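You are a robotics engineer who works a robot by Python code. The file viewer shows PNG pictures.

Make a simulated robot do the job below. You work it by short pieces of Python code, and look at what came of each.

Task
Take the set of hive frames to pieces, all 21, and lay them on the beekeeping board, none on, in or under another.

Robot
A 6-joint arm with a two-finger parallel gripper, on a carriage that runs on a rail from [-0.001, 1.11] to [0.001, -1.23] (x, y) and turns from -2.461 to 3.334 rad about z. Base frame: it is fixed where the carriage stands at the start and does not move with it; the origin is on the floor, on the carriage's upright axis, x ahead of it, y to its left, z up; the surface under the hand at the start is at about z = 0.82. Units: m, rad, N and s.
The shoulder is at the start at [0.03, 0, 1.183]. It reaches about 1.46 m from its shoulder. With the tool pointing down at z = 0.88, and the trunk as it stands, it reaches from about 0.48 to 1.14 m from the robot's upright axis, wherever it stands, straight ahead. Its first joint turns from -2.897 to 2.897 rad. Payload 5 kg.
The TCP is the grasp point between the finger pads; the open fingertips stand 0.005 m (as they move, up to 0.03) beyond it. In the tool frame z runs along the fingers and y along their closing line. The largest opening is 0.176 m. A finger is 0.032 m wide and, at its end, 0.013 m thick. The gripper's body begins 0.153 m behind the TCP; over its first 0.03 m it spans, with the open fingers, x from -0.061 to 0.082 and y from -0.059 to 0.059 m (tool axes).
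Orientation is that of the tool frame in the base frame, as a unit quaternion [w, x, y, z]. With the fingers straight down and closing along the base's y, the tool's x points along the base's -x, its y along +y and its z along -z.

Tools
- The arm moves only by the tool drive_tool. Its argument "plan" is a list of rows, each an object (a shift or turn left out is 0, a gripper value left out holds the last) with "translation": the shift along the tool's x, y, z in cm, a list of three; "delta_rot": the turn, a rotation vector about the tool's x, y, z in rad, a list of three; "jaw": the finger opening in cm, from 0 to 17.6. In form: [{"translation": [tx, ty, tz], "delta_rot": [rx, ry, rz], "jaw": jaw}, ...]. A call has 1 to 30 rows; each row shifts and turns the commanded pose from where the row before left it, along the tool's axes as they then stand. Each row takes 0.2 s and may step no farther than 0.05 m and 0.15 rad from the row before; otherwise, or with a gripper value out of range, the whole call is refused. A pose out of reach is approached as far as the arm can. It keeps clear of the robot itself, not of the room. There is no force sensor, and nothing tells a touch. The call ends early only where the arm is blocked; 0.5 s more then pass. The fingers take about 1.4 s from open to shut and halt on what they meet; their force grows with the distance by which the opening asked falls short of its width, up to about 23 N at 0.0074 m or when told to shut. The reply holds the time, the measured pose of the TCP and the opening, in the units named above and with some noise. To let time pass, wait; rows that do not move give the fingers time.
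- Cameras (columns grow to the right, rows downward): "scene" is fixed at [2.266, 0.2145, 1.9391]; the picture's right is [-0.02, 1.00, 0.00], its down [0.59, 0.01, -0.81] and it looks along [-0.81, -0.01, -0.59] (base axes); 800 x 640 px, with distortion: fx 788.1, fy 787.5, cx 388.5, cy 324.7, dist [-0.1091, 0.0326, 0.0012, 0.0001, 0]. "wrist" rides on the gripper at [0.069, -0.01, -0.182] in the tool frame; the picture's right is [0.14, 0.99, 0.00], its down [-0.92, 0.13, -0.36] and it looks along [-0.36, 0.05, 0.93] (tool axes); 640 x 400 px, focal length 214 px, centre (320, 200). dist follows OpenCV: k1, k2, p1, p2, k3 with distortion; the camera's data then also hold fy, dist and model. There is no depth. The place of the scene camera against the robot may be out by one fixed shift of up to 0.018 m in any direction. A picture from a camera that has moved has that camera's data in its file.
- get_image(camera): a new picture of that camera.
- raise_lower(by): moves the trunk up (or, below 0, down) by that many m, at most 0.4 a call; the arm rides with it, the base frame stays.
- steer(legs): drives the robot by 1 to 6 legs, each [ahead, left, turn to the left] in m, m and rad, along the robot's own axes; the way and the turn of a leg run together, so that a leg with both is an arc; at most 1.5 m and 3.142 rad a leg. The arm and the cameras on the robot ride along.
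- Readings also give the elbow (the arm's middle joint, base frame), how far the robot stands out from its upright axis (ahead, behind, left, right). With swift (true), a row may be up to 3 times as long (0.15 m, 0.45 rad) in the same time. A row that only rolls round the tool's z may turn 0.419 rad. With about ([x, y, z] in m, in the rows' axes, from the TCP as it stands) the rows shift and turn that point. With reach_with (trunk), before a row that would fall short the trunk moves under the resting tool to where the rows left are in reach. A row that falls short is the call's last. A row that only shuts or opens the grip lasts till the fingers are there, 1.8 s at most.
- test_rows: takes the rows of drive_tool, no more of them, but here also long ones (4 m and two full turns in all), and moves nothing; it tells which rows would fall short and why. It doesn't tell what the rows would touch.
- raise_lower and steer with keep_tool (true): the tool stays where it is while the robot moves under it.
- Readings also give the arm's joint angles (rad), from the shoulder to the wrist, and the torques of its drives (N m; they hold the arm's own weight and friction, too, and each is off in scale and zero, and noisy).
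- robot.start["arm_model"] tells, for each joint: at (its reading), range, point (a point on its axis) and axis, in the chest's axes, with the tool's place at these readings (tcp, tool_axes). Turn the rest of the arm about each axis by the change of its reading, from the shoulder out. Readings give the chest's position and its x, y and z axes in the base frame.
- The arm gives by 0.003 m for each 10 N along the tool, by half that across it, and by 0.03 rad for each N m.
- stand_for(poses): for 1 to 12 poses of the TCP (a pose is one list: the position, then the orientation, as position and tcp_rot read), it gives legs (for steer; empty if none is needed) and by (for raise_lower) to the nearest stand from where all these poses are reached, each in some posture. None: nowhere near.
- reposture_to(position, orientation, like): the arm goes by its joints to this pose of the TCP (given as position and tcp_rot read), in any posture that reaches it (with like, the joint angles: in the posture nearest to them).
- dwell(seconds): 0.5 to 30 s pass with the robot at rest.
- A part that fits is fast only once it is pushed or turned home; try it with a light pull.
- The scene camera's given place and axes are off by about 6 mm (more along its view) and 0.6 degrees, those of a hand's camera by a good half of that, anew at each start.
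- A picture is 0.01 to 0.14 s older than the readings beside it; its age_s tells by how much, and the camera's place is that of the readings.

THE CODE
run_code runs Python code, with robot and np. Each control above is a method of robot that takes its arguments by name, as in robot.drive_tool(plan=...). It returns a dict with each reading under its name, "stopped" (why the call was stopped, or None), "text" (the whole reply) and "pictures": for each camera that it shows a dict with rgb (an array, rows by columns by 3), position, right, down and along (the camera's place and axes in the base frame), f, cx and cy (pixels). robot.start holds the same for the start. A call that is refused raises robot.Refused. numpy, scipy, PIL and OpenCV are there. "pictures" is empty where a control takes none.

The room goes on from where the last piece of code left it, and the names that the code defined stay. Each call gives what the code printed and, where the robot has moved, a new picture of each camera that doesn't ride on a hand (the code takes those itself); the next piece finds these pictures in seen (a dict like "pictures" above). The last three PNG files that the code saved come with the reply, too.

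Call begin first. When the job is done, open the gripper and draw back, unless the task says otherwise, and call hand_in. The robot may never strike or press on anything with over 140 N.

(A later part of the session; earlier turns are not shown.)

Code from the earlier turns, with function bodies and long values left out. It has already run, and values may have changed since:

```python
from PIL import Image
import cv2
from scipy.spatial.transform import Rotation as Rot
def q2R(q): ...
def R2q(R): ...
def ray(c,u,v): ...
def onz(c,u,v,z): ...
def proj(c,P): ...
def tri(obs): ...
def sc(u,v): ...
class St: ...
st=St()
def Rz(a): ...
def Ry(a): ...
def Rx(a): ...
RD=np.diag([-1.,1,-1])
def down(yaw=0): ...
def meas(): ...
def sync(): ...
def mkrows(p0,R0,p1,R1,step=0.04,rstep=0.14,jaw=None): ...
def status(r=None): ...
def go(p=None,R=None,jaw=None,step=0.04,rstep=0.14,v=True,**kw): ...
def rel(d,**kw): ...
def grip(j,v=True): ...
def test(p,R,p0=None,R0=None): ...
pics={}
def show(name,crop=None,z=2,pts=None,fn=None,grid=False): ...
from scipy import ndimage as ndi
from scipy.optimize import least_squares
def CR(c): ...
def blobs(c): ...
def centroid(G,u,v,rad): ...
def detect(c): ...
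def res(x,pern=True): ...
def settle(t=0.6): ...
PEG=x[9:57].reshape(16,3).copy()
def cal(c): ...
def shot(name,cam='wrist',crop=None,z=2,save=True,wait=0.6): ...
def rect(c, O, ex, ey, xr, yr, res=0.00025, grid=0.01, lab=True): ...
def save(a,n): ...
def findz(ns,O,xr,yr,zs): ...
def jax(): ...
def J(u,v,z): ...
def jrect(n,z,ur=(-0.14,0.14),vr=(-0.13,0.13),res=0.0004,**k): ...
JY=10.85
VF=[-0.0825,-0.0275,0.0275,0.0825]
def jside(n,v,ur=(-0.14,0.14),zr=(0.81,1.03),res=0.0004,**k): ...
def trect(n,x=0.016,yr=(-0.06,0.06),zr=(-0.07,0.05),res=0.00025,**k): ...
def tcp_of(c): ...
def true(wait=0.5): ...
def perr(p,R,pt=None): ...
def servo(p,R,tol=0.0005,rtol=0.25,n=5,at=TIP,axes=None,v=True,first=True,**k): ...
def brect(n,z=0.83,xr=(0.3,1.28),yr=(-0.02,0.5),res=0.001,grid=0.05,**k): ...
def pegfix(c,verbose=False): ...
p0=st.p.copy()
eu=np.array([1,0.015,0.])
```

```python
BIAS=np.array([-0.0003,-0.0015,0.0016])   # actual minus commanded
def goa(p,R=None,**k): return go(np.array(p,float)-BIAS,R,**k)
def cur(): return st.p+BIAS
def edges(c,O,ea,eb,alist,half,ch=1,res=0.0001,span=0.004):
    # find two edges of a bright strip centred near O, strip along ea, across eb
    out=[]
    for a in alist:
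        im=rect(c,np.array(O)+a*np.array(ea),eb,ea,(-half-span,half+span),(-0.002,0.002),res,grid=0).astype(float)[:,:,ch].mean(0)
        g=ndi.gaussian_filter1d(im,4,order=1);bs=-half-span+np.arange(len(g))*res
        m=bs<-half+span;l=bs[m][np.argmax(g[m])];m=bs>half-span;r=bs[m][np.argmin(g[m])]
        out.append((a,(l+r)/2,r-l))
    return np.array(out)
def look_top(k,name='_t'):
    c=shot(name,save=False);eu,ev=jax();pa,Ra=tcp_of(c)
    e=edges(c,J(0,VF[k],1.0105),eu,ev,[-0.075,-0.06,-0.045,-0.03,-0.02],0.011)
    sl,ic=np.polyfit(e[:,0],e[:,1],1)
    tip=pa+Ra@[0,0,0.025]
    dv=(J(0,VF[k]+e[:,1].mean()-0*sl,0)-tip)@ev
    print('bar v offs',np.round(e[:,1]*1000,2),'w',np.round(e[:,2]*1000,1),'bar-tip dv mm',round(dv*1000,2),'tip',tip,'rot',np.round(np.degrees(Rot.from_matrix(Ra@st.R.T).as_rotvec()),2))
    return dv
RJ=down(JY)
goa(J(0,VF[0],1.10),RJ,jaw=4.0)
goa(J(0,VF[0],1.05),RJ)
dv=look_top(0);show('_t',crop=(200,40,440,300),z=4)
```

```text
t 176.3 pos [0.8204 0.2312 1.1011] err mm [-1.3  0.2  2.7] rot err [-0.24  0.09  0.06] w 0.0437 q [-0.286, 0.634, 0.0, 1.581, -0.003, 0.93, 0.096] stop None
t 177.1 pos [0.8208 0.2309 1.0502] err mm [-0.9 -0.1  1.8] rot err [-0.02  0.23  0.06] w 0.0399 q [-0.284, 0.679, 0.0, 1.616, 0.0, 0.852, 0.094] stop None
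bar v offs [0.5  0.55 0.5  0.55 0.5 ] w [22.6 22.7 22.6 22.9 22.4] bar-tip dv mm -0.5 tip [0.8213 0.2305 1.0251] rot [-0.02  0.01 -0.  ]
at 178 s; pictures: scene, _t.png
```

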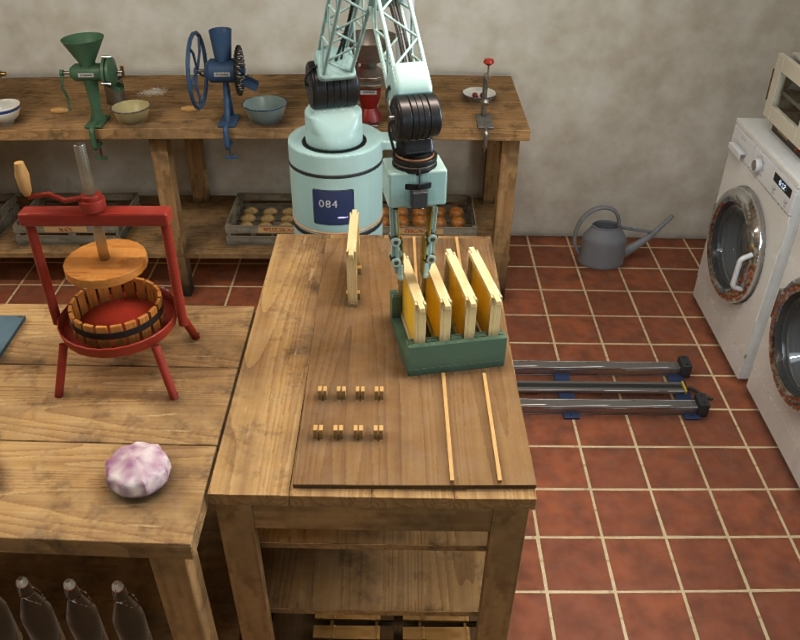

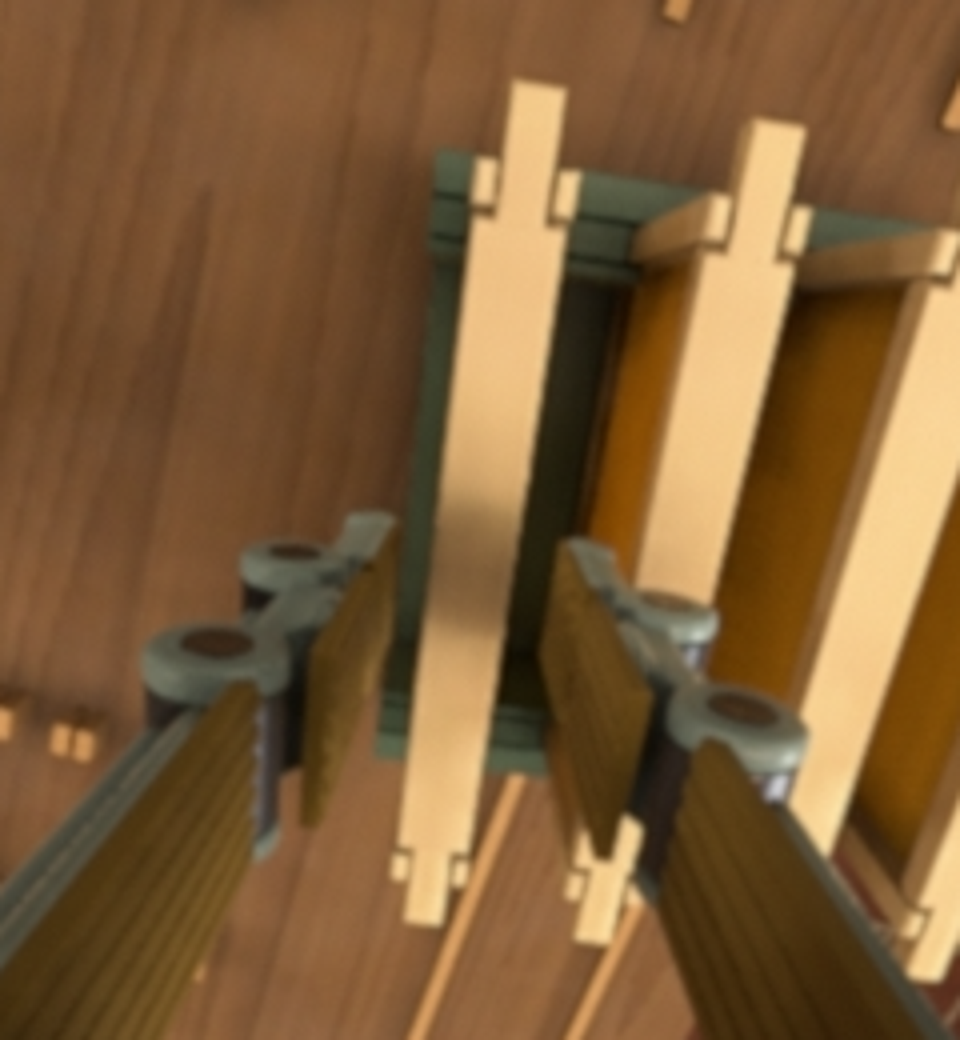

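```python
eu,ev=jax()
goa(J(0,VF[0],1.0265),RJ,step=0.012)
dv=look_top(0)
shot('s0',cam='scene',save=False,wait=0)
grip(2.6,v=False);grip(0); print(st.last['joint torques'])
shot('t0',save=False)
rel([0,0,0.006],step=0.002); print(st.last['joint torques'])
shot('t1',save=False); shot('s1',cam='scene',save=False,wait=0)
def pair(ns,crop,z,fn='m'):
    ims=[np.array(Image.fromarray(pics[n]['rgb']).crop(crop).resize((int((crop[2]-crop[0])*z),int((crop[3]-crop[1])*z)),Image.BICUBIC)) for n in ns]
    save(np.concatenate(ims,1),fn)
pair(['t0','t1'],(250,20,420,290),4)
pair(['s0','s1'],(370,230,520,390),5,'m2')
```

```text
t 178.5 pos [0.8212 0.2305 1.0249] err mm [-0.5 -0.5  0. ] rot err [-0.02  0.23  0.06] w 0.0399 q [-0.284, 0.7, 0.0, 1.632, 0.0, 0.813, 0.094] stop None
bar v offs [0.45 0.45 0.45 0.55 0.65] w [22.7 22.5 22.7 22.5 22.3] bar-tip dv mm -0.48 tip [0.8211 0.2304 1.0015] rot [0.05 0.1  0.07]
t 180.2 pos [0.8211 0.2304 1.025 ] err mm [-0.6 -0.6  0.1] rot err [-0.01  0.11  0.06] w 0.0219 q [-0.284, 0.7, 0.0, 1.634, 0.0, 0.812, 0.094] stop None
[-2.32, -62.48, 3.7, -15.85, 0.34, 0.34, -0.16]
t 181.8 pos [0.8193 0.2296 1.0322] err mm [-2.4 -1.4  1.3] rot err [-0.01  0.11  0.06] w 0.0219 q [-0.284, 0.693, 0.0, 1.63, 0.0, 0.82, 0.094] stop None
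[-2.13, -62.11, 3.46, -15.54, 0.37, 0.28, -0.07]
at 182 s; pictures: scene, m.png, m2.png
```

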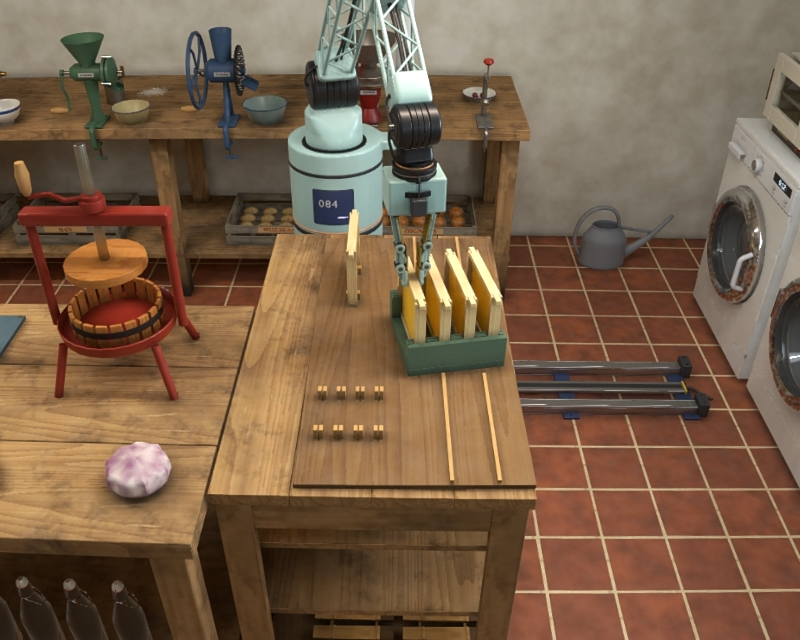

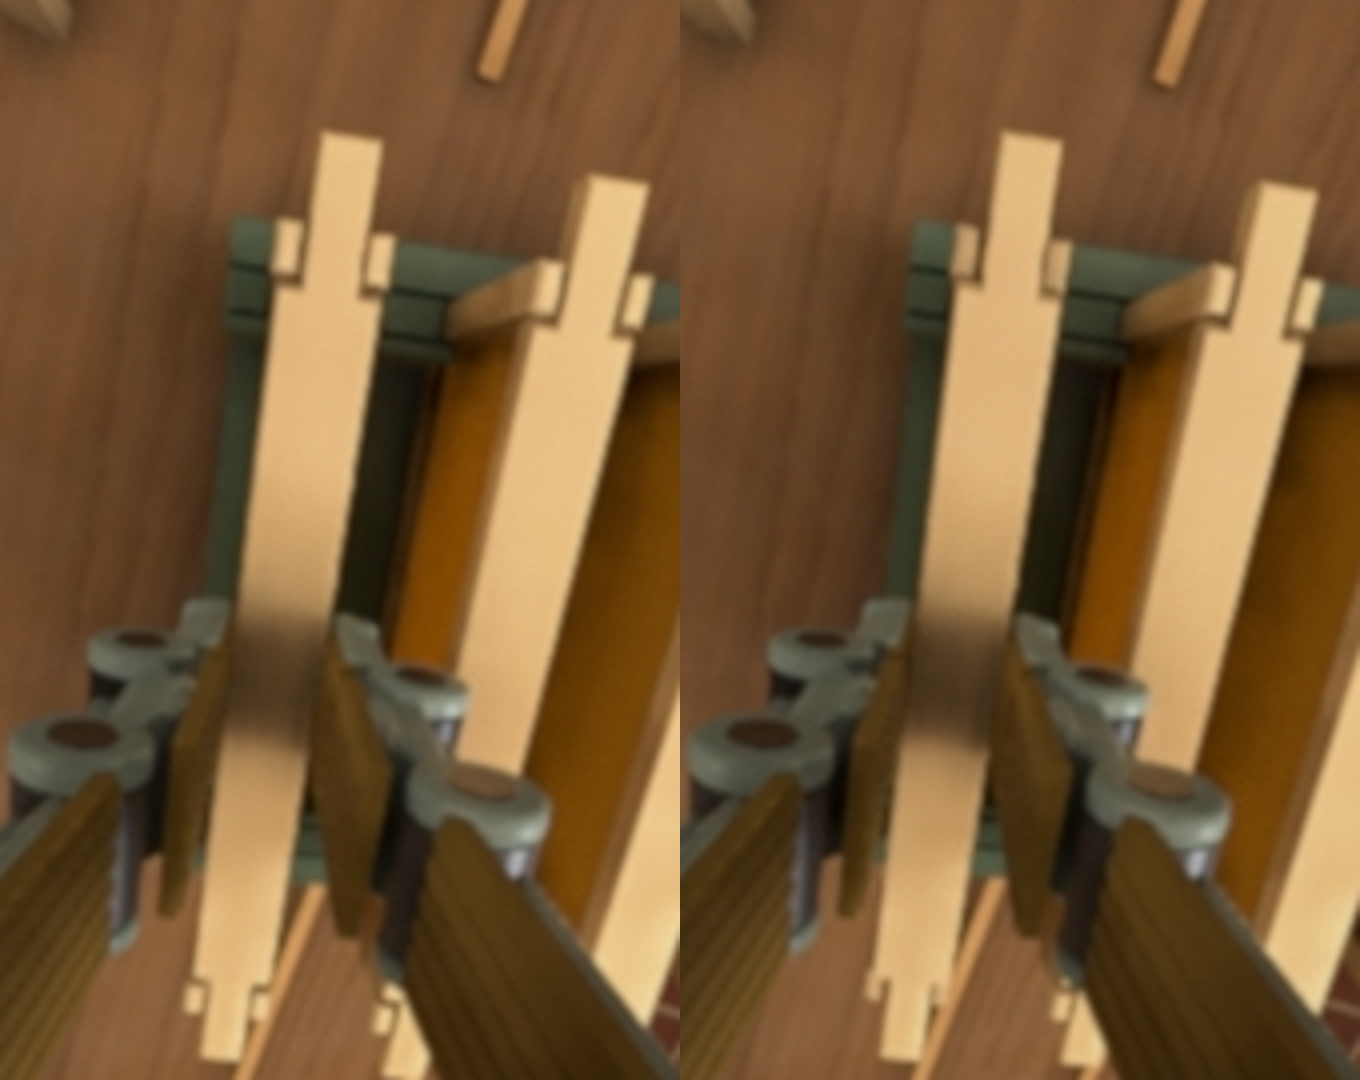

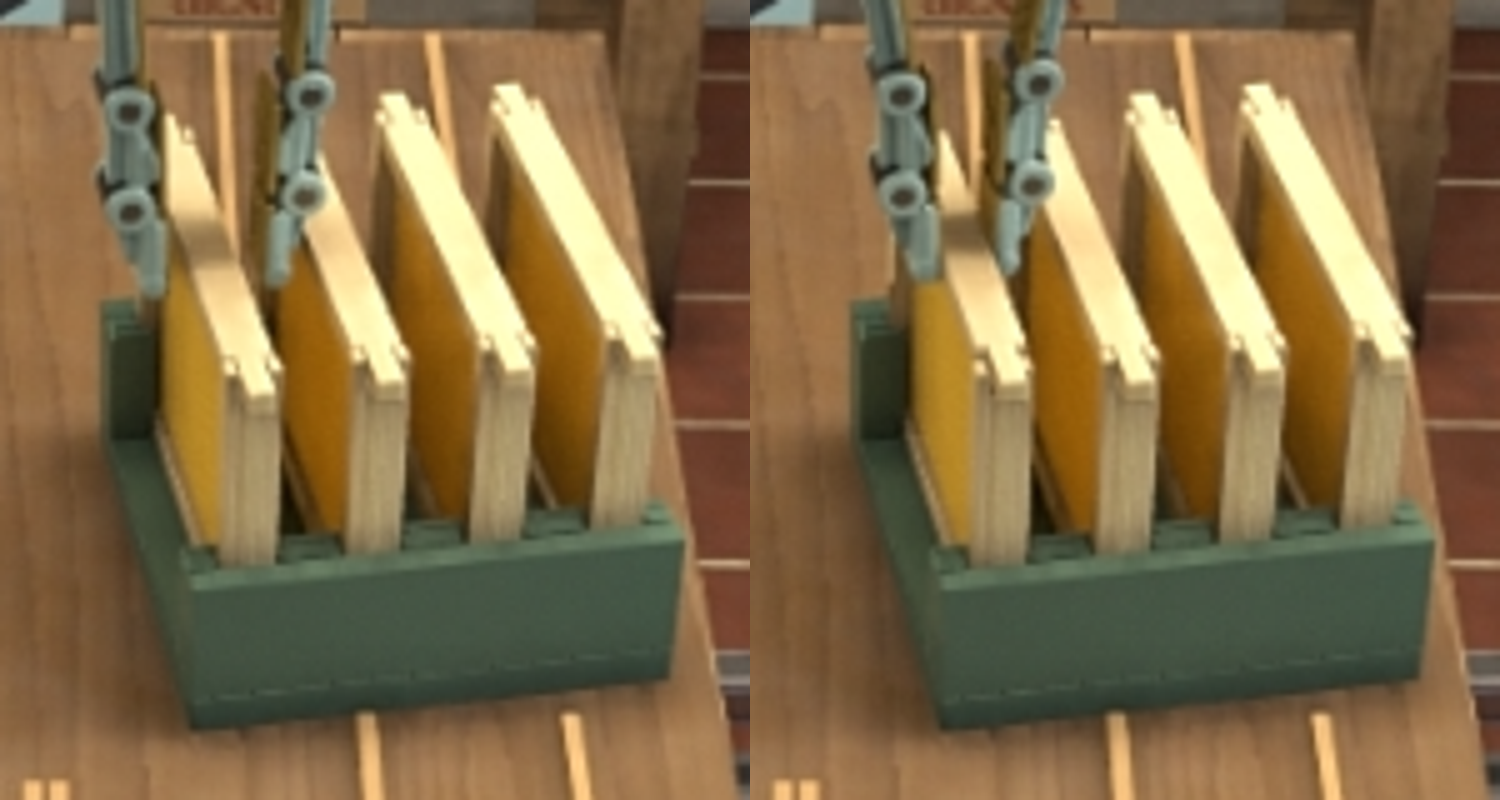

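```python
rel([0,0,0.014],step=0.003)
rel([0,0,0.03],step=0.01)
shot('t1',save=False); shot('s1',cam='scene',save=False,wait=0)
pair(['t0','t1'],(250,20,420,290),4)
pair(['s0','s1'],(370,210,520,390),5,'m2')
```

```text
t 183.7 pos [0.822  0.23   1.0475] err mm [ 0.3 -1.   2.6] rot err [-0.01  0.11  0.06] w 0.0219 q [-0.284, 0.681, 0.0, 1.62, 0.0, 0.843, 0.094] stop None
t 184.7 pos [0.8207 0.2309 1.0757] err mm [-1.  -0.1  0.8] rot err [-0.01  0.11  0.06] w 0.0219 q [-0.284, 0.654, 0.0, 1.6, 0.0, 0.89, 0.094] stop None
at 185 s; pictures: scene, m.png, m2.png
```

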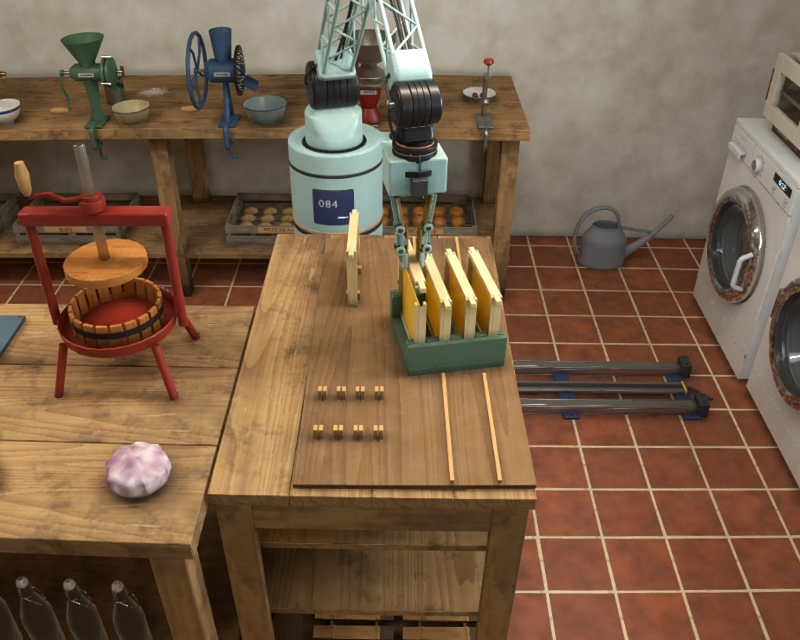

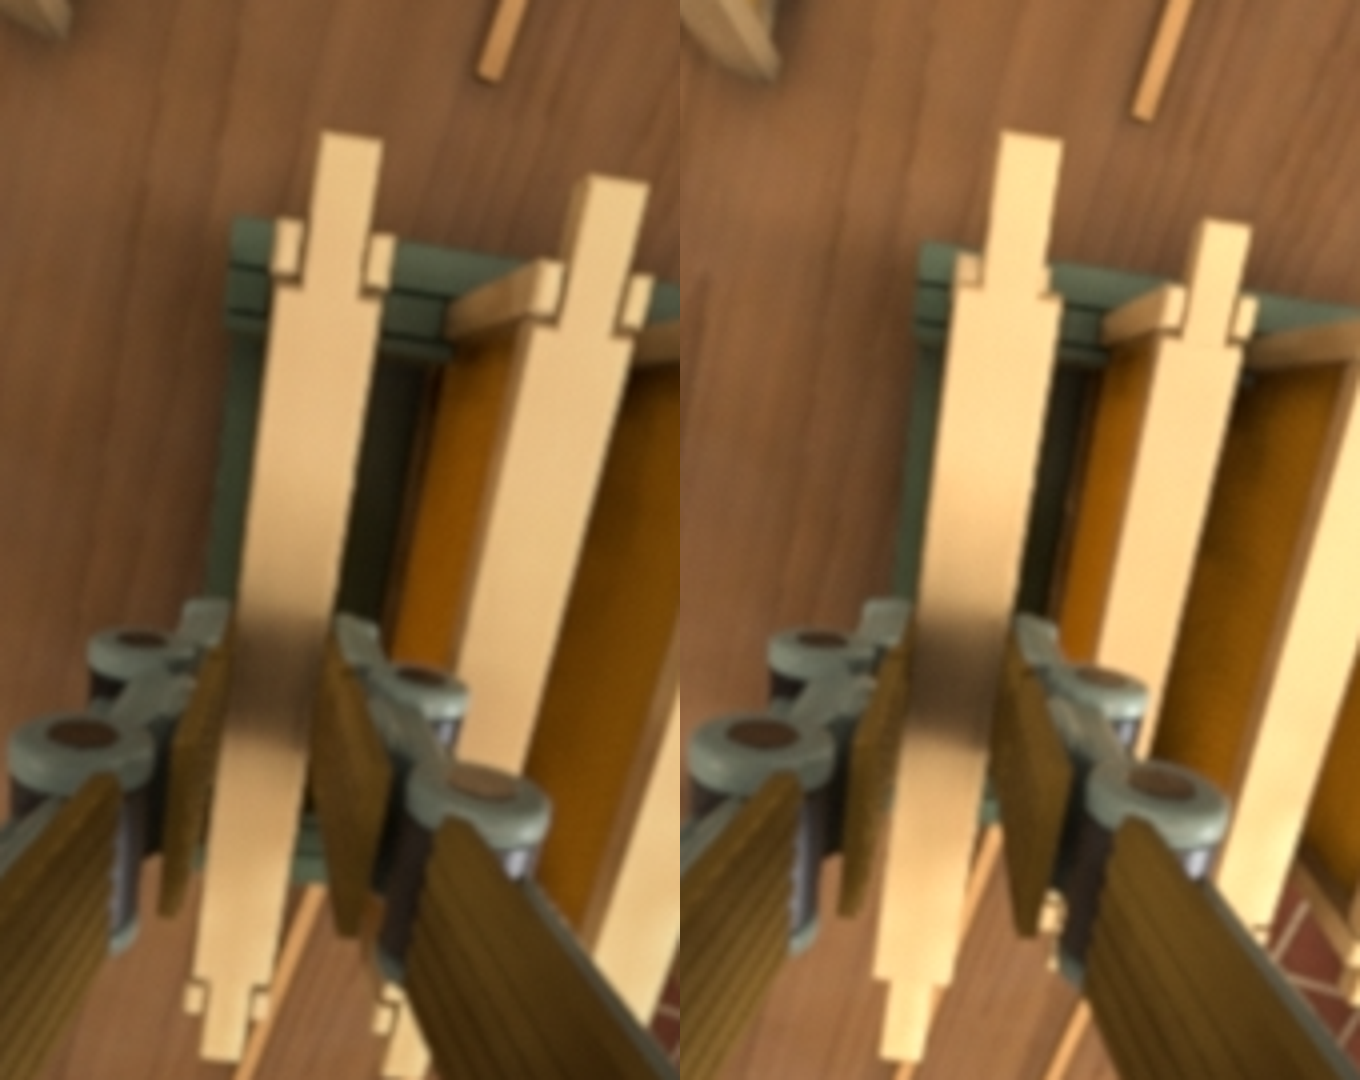

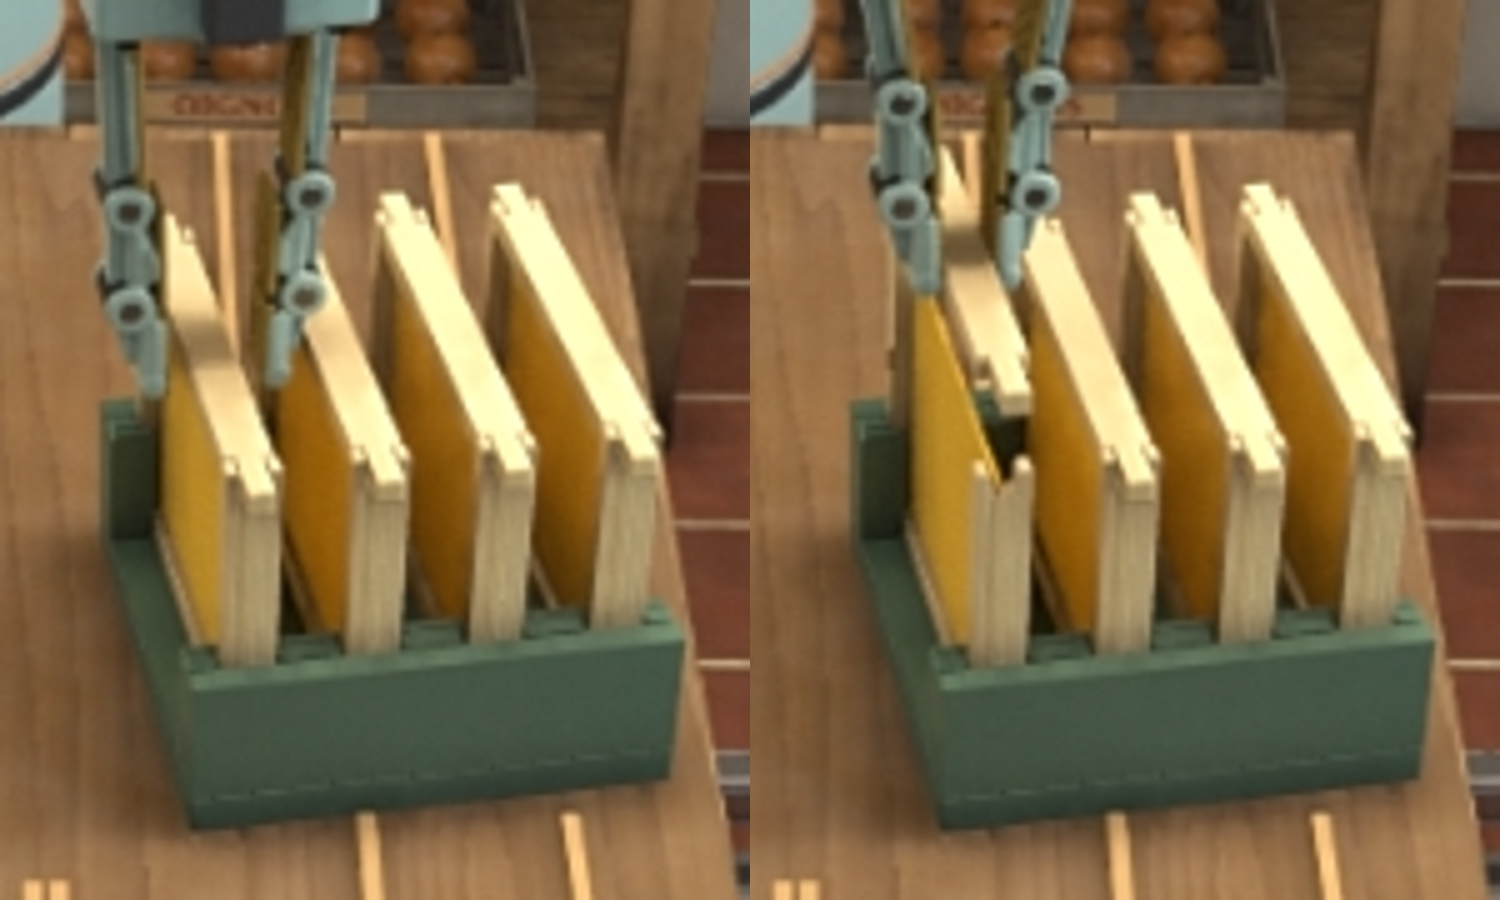

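```python
BY=0.85
def railA(x): return np.array([x,0.3055+0.0148*(x-0.48),0])
def railB(x): return np.array([x,0.3505+0.0125*(x-1.09),0])
Z=np.array([0,0,1.])
RA=down(90+BY)
goa(J(0,VF[0],1.09),v=False)
goa(railA(0.486)+1.09*Z,RA)
goa(railA(0.486)+0.90*Z,RA)
goa(railA(0.486)+0.872*Z,RA,step=0.01)
shot('t2',save=False);print(tcp_of(pics['t2'])[0]);status()
goa(railA(0.486)+0.866*Z,RA,step=0.002)
shot('t3',save=False);print(tcp_of(pics['t3'])[0]);status()
pair(['t2','t3'],(220,20,420,300),4)
```

```text
t 188.1 pos [0.5284 0.2946 1.0889] err mm [ 42.1 -12.5   0.5] rot err [  0.    -0.16 -10.09] w 0.0219 q [-0.536, 0.353, 0.0, 2.162, 0.0, 0.625, -0.873] stop None
FAR OFF time: 188.1
position: [0.5284, 0.2946, 1.0889]
tcp_rot: [0.001, -0.648, 0.762, -0.001]
width: 0.0219
joint angles: [-0.536, 0.353, 0.0, 2.162, 0.0, 0.625, -0.873]
joint torques: [-4.01, -43.17, 3.37, -11.83, -0.2, -0.09, 0.31]
elbow: [0.2589, 0.134, 1.7769]
out of reach, approached as far as the arm can: row 9 (row 9: the arm would meet the robot's body; short by 0.01 m and 0.035 rad)
joints allow a turn about the tool's z of: [3.84, 0.0]
trunk travel left (down, up): [-0.15, 0.2]
robot x, y, heading: [0.0005, -0.002, 0.001]
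stands out: [0.6, 0.247, 1.34, 1.46]
chest position: [0.0003, -0.0002, 1.184]
chest axes: [[1.0, -0.0001, -0.0002], [0.0001, 1.0, 0.0], [0.0002, 0.0, 1.0]]
Traceback (most recent call last):
  File "code23", line 8, in <module>
    goa(railA(0.486)+1.09*Z,RA)
    ~~~^^^^^^^^^^^^^^^^^^^^^^^^
  File "code20", line 3, in goa
    def goa(p,R=None,**k): return go(np.array(p,float)-BIAS,R,**k)
                                  ~~^^^^^^^^^^^^^^^^^^^^^^^^^^^^^^
  File "code3", line 43, in go
    print('FAR OFF',r['text']); raise RuntimeError('far off')
                                ^^^^^^^^^^^^^^^^^^^^^^^^^^^^^
RuntimeError: far off
at 188 s; pictures: scene
```

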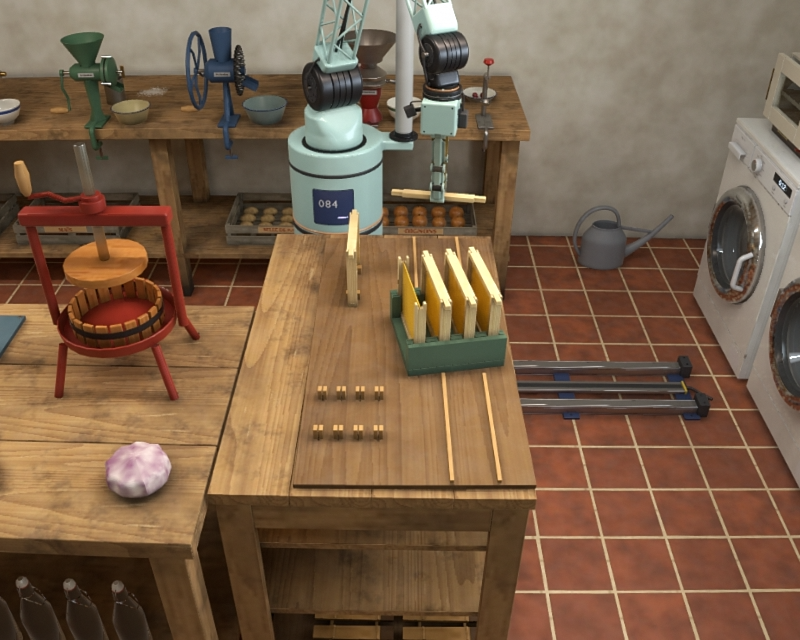

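```python
sync()
r=robot.steer(legs=[[0,0,0.6]],keep_tool=True); st.last=r; print(r['text'])
def absgo(p,R,like=None):
    # absolute re-sync of the commanded pose
    r=robot.reposture_to(position=[float(a) for a in np.array(p)-BIAS],orientation=R2q(R),like=list(like if like is not None else st.last['joint angles'])); st.last=r
    st.p,st.R=np.array(p,float)-BIAS,R; status()
absgo([0.53,0.30,1.09],RA)
for x_ in (0.486,0.40,0.338): print(x_,test(railA(x_)+0.866*Z,RA))
```

```text
time: 193.5
position: [0.5295, 0.2942, 1.0903]
tcp_rot: [0.001, -0.646, 0.764, -0.001]
width: 0.0219
joint angles: [0.094, 0.349, 0.0, 2.169, -0.003, 0.621, -0.901]
joint torques: [-2.28, -41.44, 3.56, -13.17, 0.4, 0.2, -0.13]
elbow: [0.2591, 0.1431, 1.7778]
trunk travel left (down, up): [-0.15, 0.2]
robot x, y, heading: [0.002, 0.0031, 0.594]
stands out: [0.862, 0.929, 1.186, 1.285]
chest position: [-0.0, -0.0001, 1.184]
chest axes: [[0.8278, 0.561, 0.0], [-0.561, 0.8278, 0.0], [0.0, 0.0, 1.0]]
t 194.5 pos [0.5295 0.3018 1.0886] err mm [-0.8  0.3  0.2] rot err [-0.08 -0.08  0.04] w 0.0219 q [0.082, 0.356, 0.0, 2.161, -0.003, 0.625, -1.068] stop None
0.486 every row is in reach
0.4 every row is in reach
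0.338 would fall short: row 1 (row 1: joint 3 at its end (1 is at the shoulder); short by 0.026 m and 0.0 rad; the last pose is in reach with the trunk moved by -0.1 m; with reach_with the robot looks for a place from which the rows are in reach)
at 194 s; pictures: scene
```

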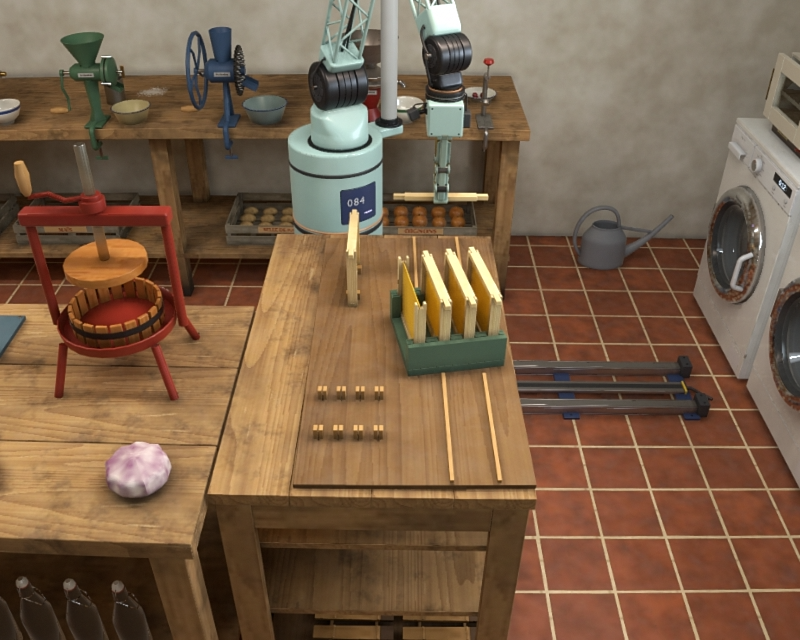

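```python
blog=[]
def report(tag=''):
    c=shot('_r',save=False); pa,Ra=tcp_of(c); pm,Rm=meas()
    e=(0.65*pa+0.35*pm)-st.p; er=np.degrees(Rot.from_matrix(Ra@st.R.T).as_rotvec()); blog.append((st.p.copy(),e,er))
    print(tag,'cam pose',pa,'act-cmd mm',np.round(e*1000,1),'rot',np.round(er,2),'w',st.last['width'],'tq',st.last['joint torques'])
    return c
goa(railA(0.486)+1.05*Z,RA,v=False);report()
goa(railA(0.486)+0.90*Z,RA,v=False);report()
goa(railA(0.486)+0.872*Z,RA,step=0.01,v=False);pics['t2']=report()
goa(railA(0.486)+0.866*Z,RA,step=0.002,v=False);pics['t3']=report()
pair(['t2','t3'],(220,20,420,300),4)
```

```text
cam pose [0.4881 0.3062 1.0467] act-cmd mm [ 1.3 -0.7 -1.4] rot [-0.14 -0.03 -0.09] w 0.0219 tq [-2.54, -41.55, 3.47, -10.02, 0.3, 0.23, -0.09]
 cam pose [0.4859 0.3062 0.8978] act-cmd mm [-0.4 -0.4 -0.3] rot [-0.13  0.01 -0.11] w 0.0219 tq [-2.43, -48.96, 3.62, -3.75, 0.34, 0.16, -0.11]
 cam pose [0.4858 0.3063 0.8701] act-cmd mm [-0.7 -0.1 -0.4] rot [-0.18 -0.07 -0.16] w 0.0219 tq [-2.47, -49.75, 3.41, -2.76, 0.44, 0.24, -0.19]
 cam pose [0.4869 0.3059 0.865 ] act-cmd mm [ 0.5 -0.9  1.3] rot [-0.07  0.03 -0.07] w 0.0219 tq [-2.72, -48.68, 3.53, -2.39, 0.31, 0.14, -0.07]
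at 201 s; pictures: scene, m.png
```

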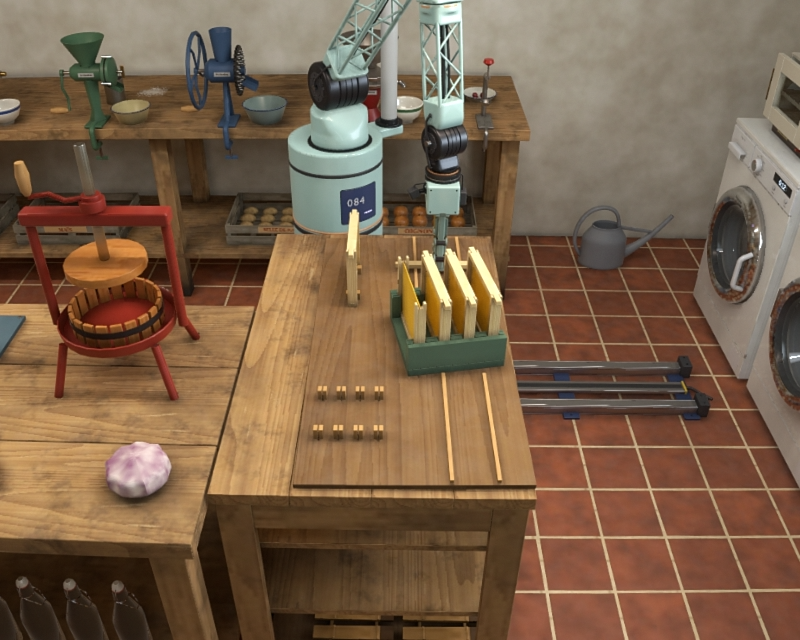

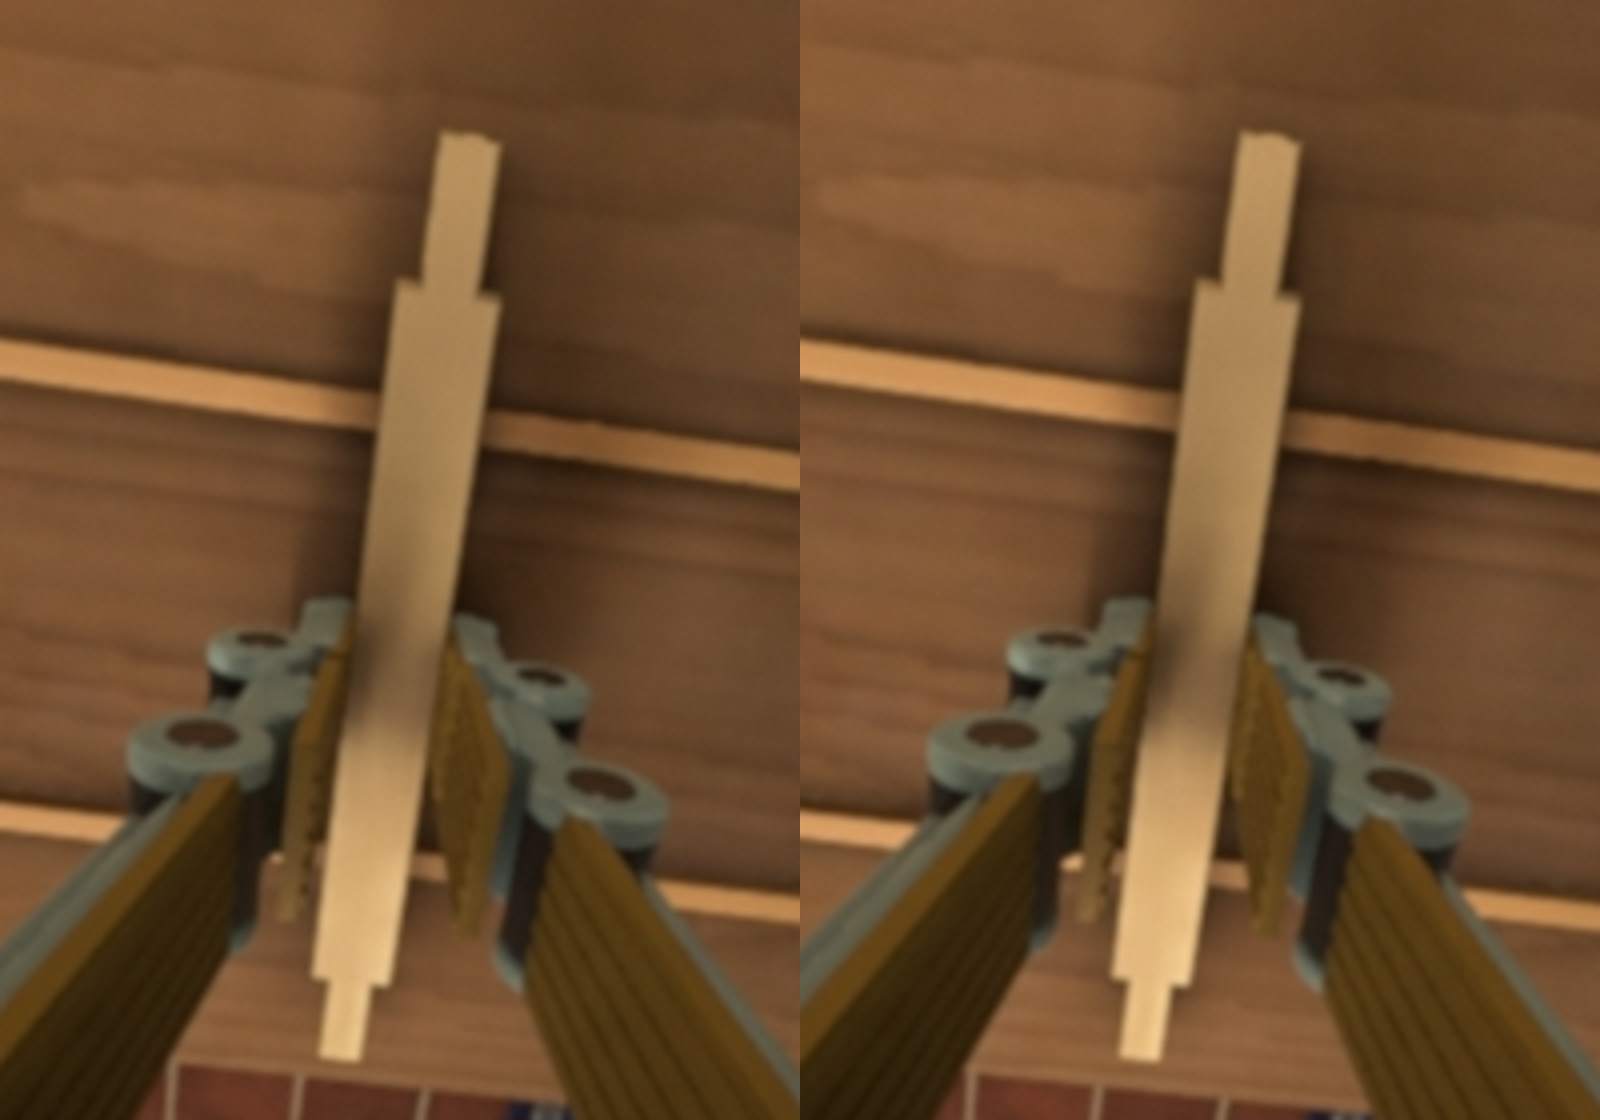

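```python
grip(2.8,v=False);pics['t4']=report()
BIAS=np.array([0,-0.0005,0.0])
rel([0,0,0.03],step=0.01,v=False)
rel([0,0,0.07],v=False);pics['t5']=report()
pair(['t3','t4','t5'],(240,20,400,300),3.5)
def flow(a,b,box):
    A=pics[a]['rgb'][box[1]:box[3],box[0]:box[2],1].astype(np.float32);B=pics[b]['rgb'][box[1]:box[3],box[0]:box[2],1].astype(np.float32)
    w=np.eye(2,3,dtype=np.float32)
    cc,w=cv2.findTransformECC(A,B,w,cv2.MOTION_TRANSLATION,(3,100,1e-5),None,1); return w[:,2],cc
print(flow('t3','t4',(320,45,355,70)),flow('t3','t4',(290,270,320,295)))
```

```text
cam pose [0.4866 0.3069 0.864 ] act-cmd mm [ 0.3 -0.2  0. ] rot [-0.07  0.11 -0.08] w 0.0275 tq [-2.38, -50.6, 3.14, -2.42, 0.34, 0.22, -0.08]
 cam pose [0.4876 0.3071 0.9641] act-cmd mm [ 1.1 -0.2 -0.4] rot [-0.18  0.02 -0.14] w 0.0275 tq [-2.43, -44.96, 3.7, -7.11, 0.46, 0.32, -0.18]
(array([ 0.0742, -0.4914], dtype=float32), 0.9801554059641825) (array([-0.1003,  0.583 ], dtype=float32), 0.9981749290373207)
at 204 s; pictures: scene, m.png
```

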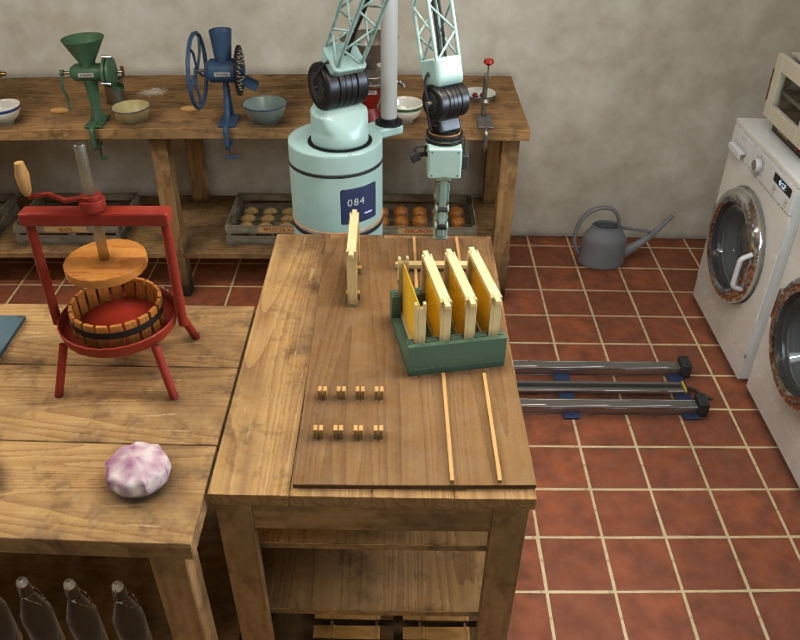

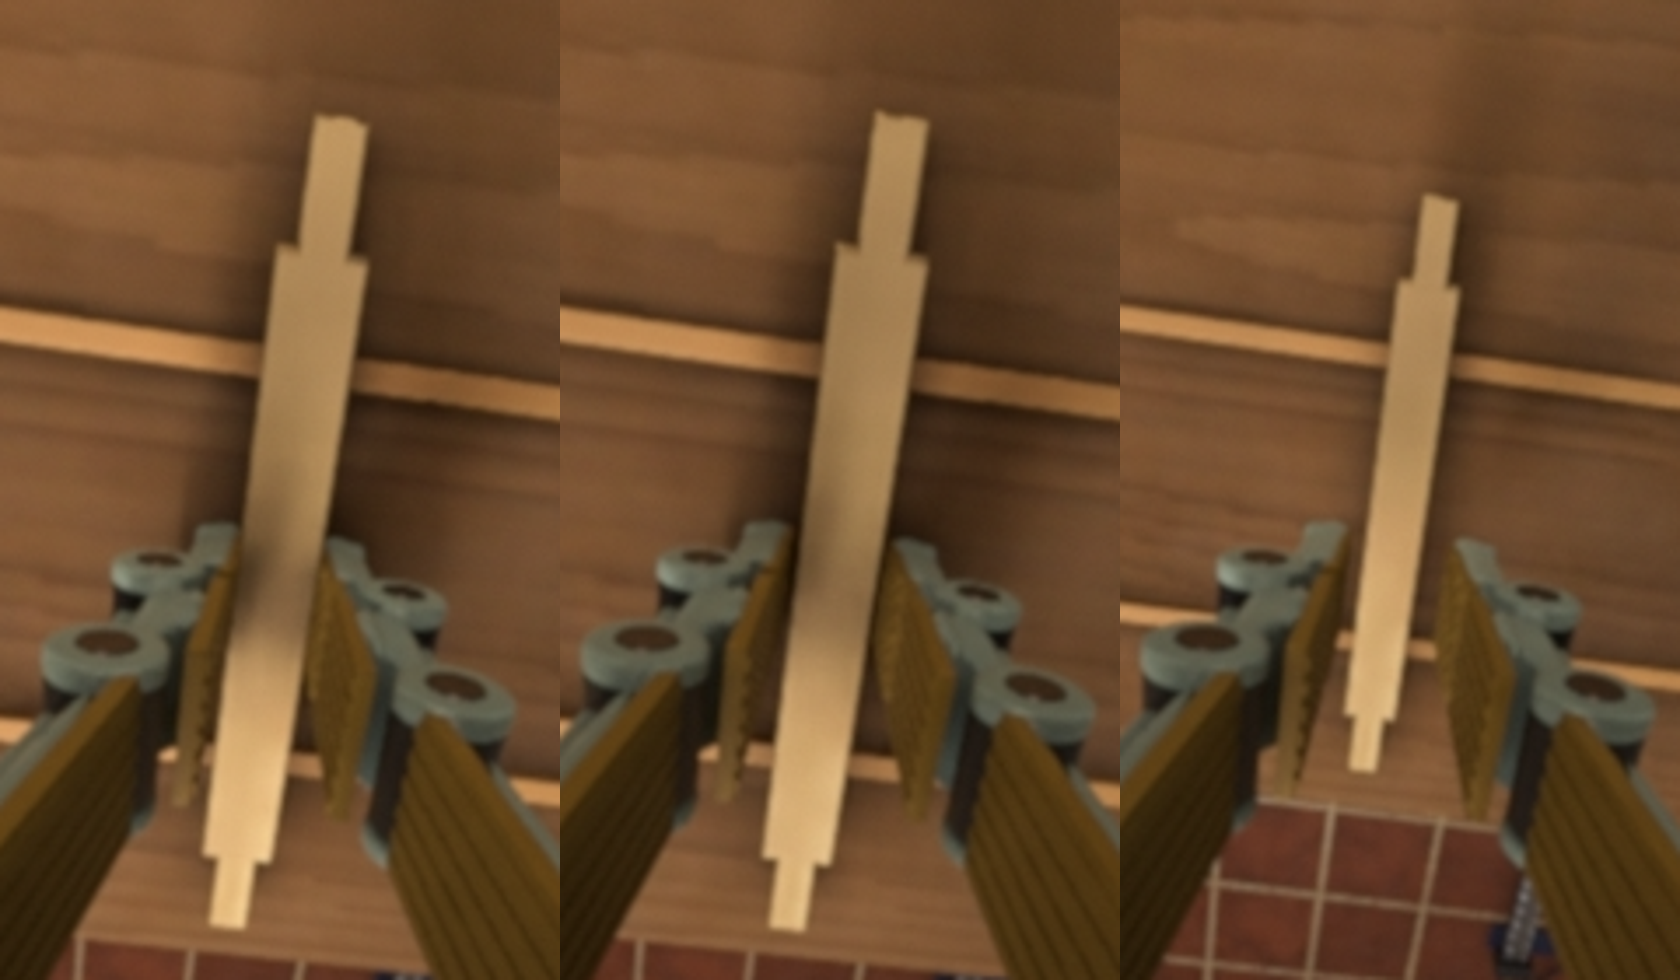

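```python
def pick_top(k):
    eu,ev=jax()
    if cur()[2]<1.085: goa([cur()[0],cur()[1],1.09],v=False)
    goa(J(0,VF[k],1.09),RJ,jaw=4.0,v=False)
    goa(J(0,VF[k],1.05),RJ,v=False)
    dv=look_top(k); assert abs(dv)<0.004
    goa(J(0,VF[k]+dv,1.0265),RJ,step=0.012,v=False)
    dv=look_top(k)
    if abs(dv)>0.0008: rel(ev*dv,v=False); look_top(k)
    grip(2.6,v=False);grip(0,v=False); pics['t0']=report('gripped')
    assert 0.019<st.last['width']<0.024
    rel([0,0,0.018],step=0.003,v=False); rel([0,0,0.045],step=0.015,v=False)
    pics['t1']=report('lifted'); shot('s1',cam='scene',save=False,wait=0)
    pair(['t0','t1'],(250,20,420,290),3)
    pair(['s1'],(370,200,520,390),4,'m2')
def put_top(x_,zz=0.866,op=2.8):
    goa(railA(x_)+1.09*Z,RA,v=False)
    goa(railA(x_)+0.90*Z,RA,v=False)
    goa(railA(x_)+(zz+0.006)*Z,RA,step=0.01,v=False);pics['t2']=report()
    goa(railA(x_)+zz*Z,RA,step=0.002,v=False);pics['t3']=report()
    grip(op,v=False);pics['t4']=report()
    rel([0,0,0.03],step=0.01,v=False)
    rel([0,0,0.07],v=False);pics['t5']=report()
    pair(['t4','t5'],(200,20,440,300),3,'m3')
pick_top(1)
```

```text
bar v offs [0.25 0.25 0.35 0.3  0.3 ] w [22.7 22.7 22.9 22.8 23. ] bar-tip dv mm 0.74 tip [0.8125 0.2833 1.0237] rot [ 0.1  -0.02 -0.08]
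bar v offs [1.35 1.35 1.35 1.45 1.3 ] w [22.7 22.7 22.7 22.7 22.8] bar-tip dv mm -0.15 tip [0.8114 0.2851 1.0016] rot [ 0.03 -0.16 -0.14]
gripped cam pose [0.8114 0.2851 1.0266] act-cmd mm [ 0.4  0.6 -0.3] rot [ 0.03 -0.15 -0.14] w 0.0221 tq [-2.61, -62.74, 3.74, -16.43, 0.52, 0.36, -0.16]
lifted cam pose [0.8117 0.2842 1.0895] act-cmd mm [ 0.6 -0.2  0.2] rot [ 0.03 -0.02 -0.06] w 0.0221 tq [-2.34, -61.75, 3.65, -17.31, 0.41, 0.32, -0.13]
at 216 s; pictures: scene, m.png, m2.png
```

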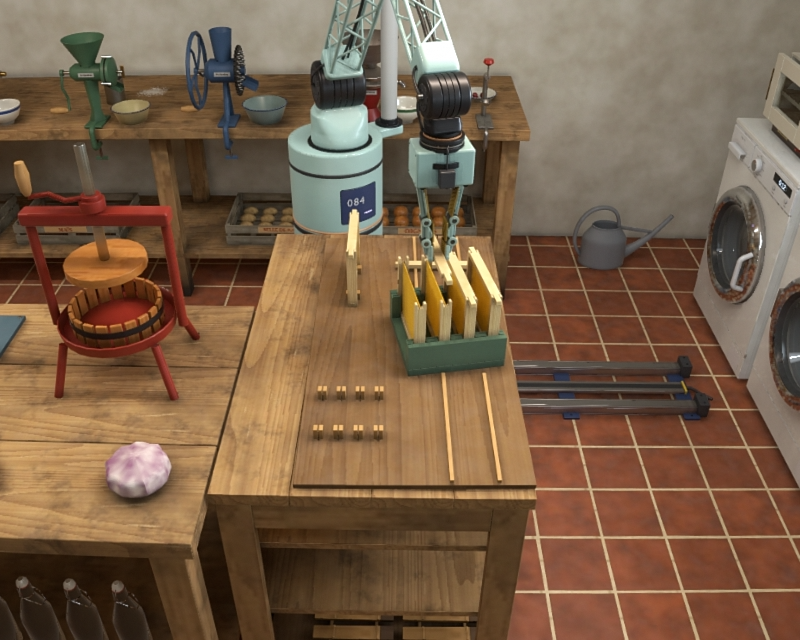

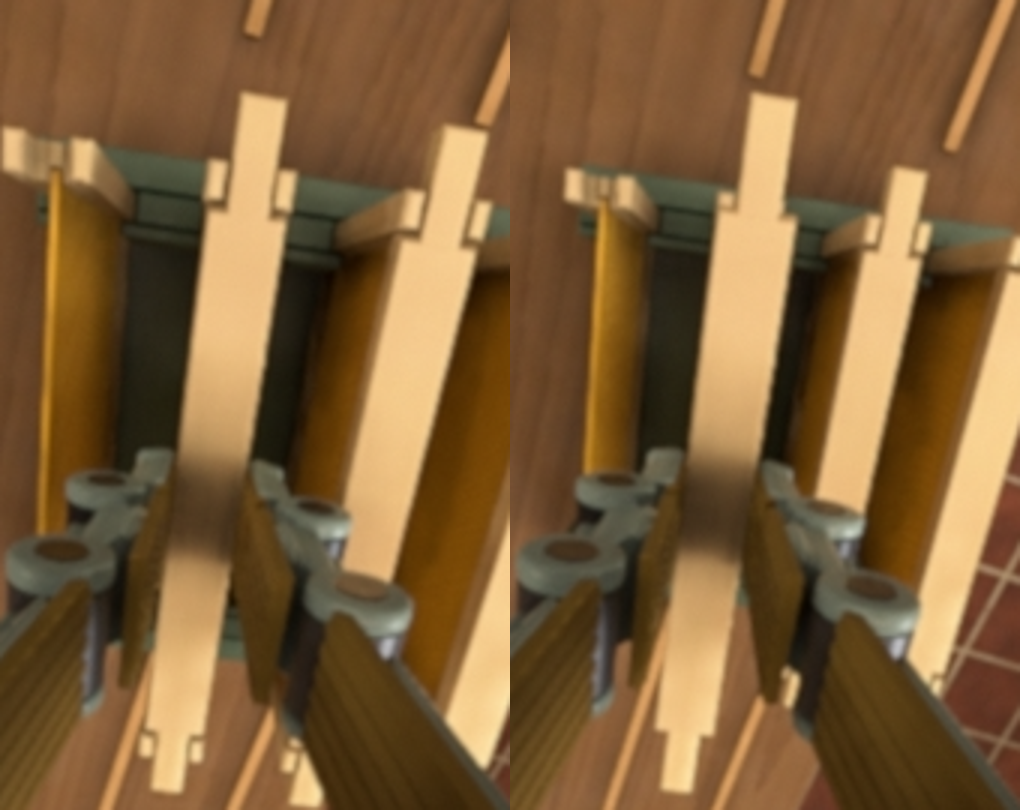

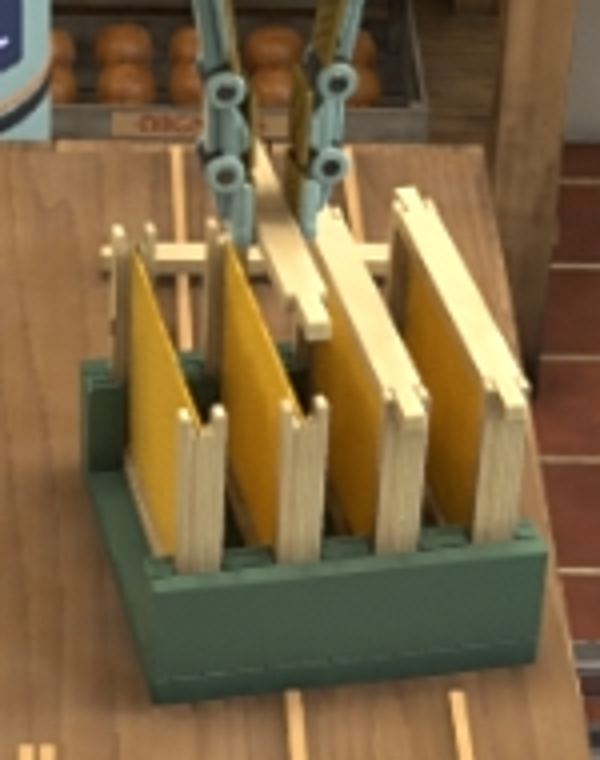

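```python
put_top(0.528)
pick_top(2)
```

```text
cam pose [0.5289 0.3068 0.8726] act-cmd mm [ 0.5 -0.1  0.5] rot [ 0.06  0.09 -0.07] w 0.0221 tq [-2.59, -52.61, 3.6, -3.93, 0.32, 0.24, -0.15]
 cam pose [0.5302 0.3057 0.8664] act-cmd mm [ 1.7 -0.7  0.8] rot [ 0.04  0.06 -0.04] w 0.0221 tq [-2.33, -52.41, 3.26, -4.12, 0.46, 0.33, -0.2]
 cam pose [0.5302 0.3057 0.8664] act-cmd mm [ 1.7 -0.7  0.8] rot [ 0.04  0.06 -0.03] w 0.0278 tq [-2.49, -51.84, 3.43, -3.64, 0.4, 0.26, -0.14]
 cam pose [0.5286 0.3052 0.9666] act-cmd mm [ 0.4 -1.5  0.6] rot [ 0.16  0.06 -0.01] w 0.0278 tq [-2.22, -47.22, 3.57, -8.27, 0.45, 0.32, -0.17]
bar v offs [0.65 0.65 0.7  0.65 0.65] w [22.9 22.7 23.  22.7 22.9] bar-tip dv mm 1.05 tip [0.8008 0.3371 1.0265] rot [-0.19 -0.15 -0.01]
bar v offs [0.85 0.8  0.75 0.85 0.75] w [22.5 22.4 22.5 22.5 22.5] bar-tip dv mm -0.24 tip [0.8006 0.3385 1.0005] rot [-0.12 -0.2  -0.06]
gripped cam pose [0.8005 0.3386 1.0255] act-cmd mm [-0.5 -0.7 -0.6] rot [-0.12 -0.19 -0.06] w 0.022 tq [-2.37, -63.19, 3.65, -16.3, 0.45, 0.31, -0.09]
lifted cam pose [0.8012 0.3386 1.0895] act-cmd mm [-0.4 -0.4  0.1] rot [-0.09  0.01 -0.03] w 0.022 tq [-2.41, -62.36, 3.56, -17.41, 0.42, 0.32, -0.18]
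at 238 s; pictures: scene, m3.png, m.png, m2.png
```

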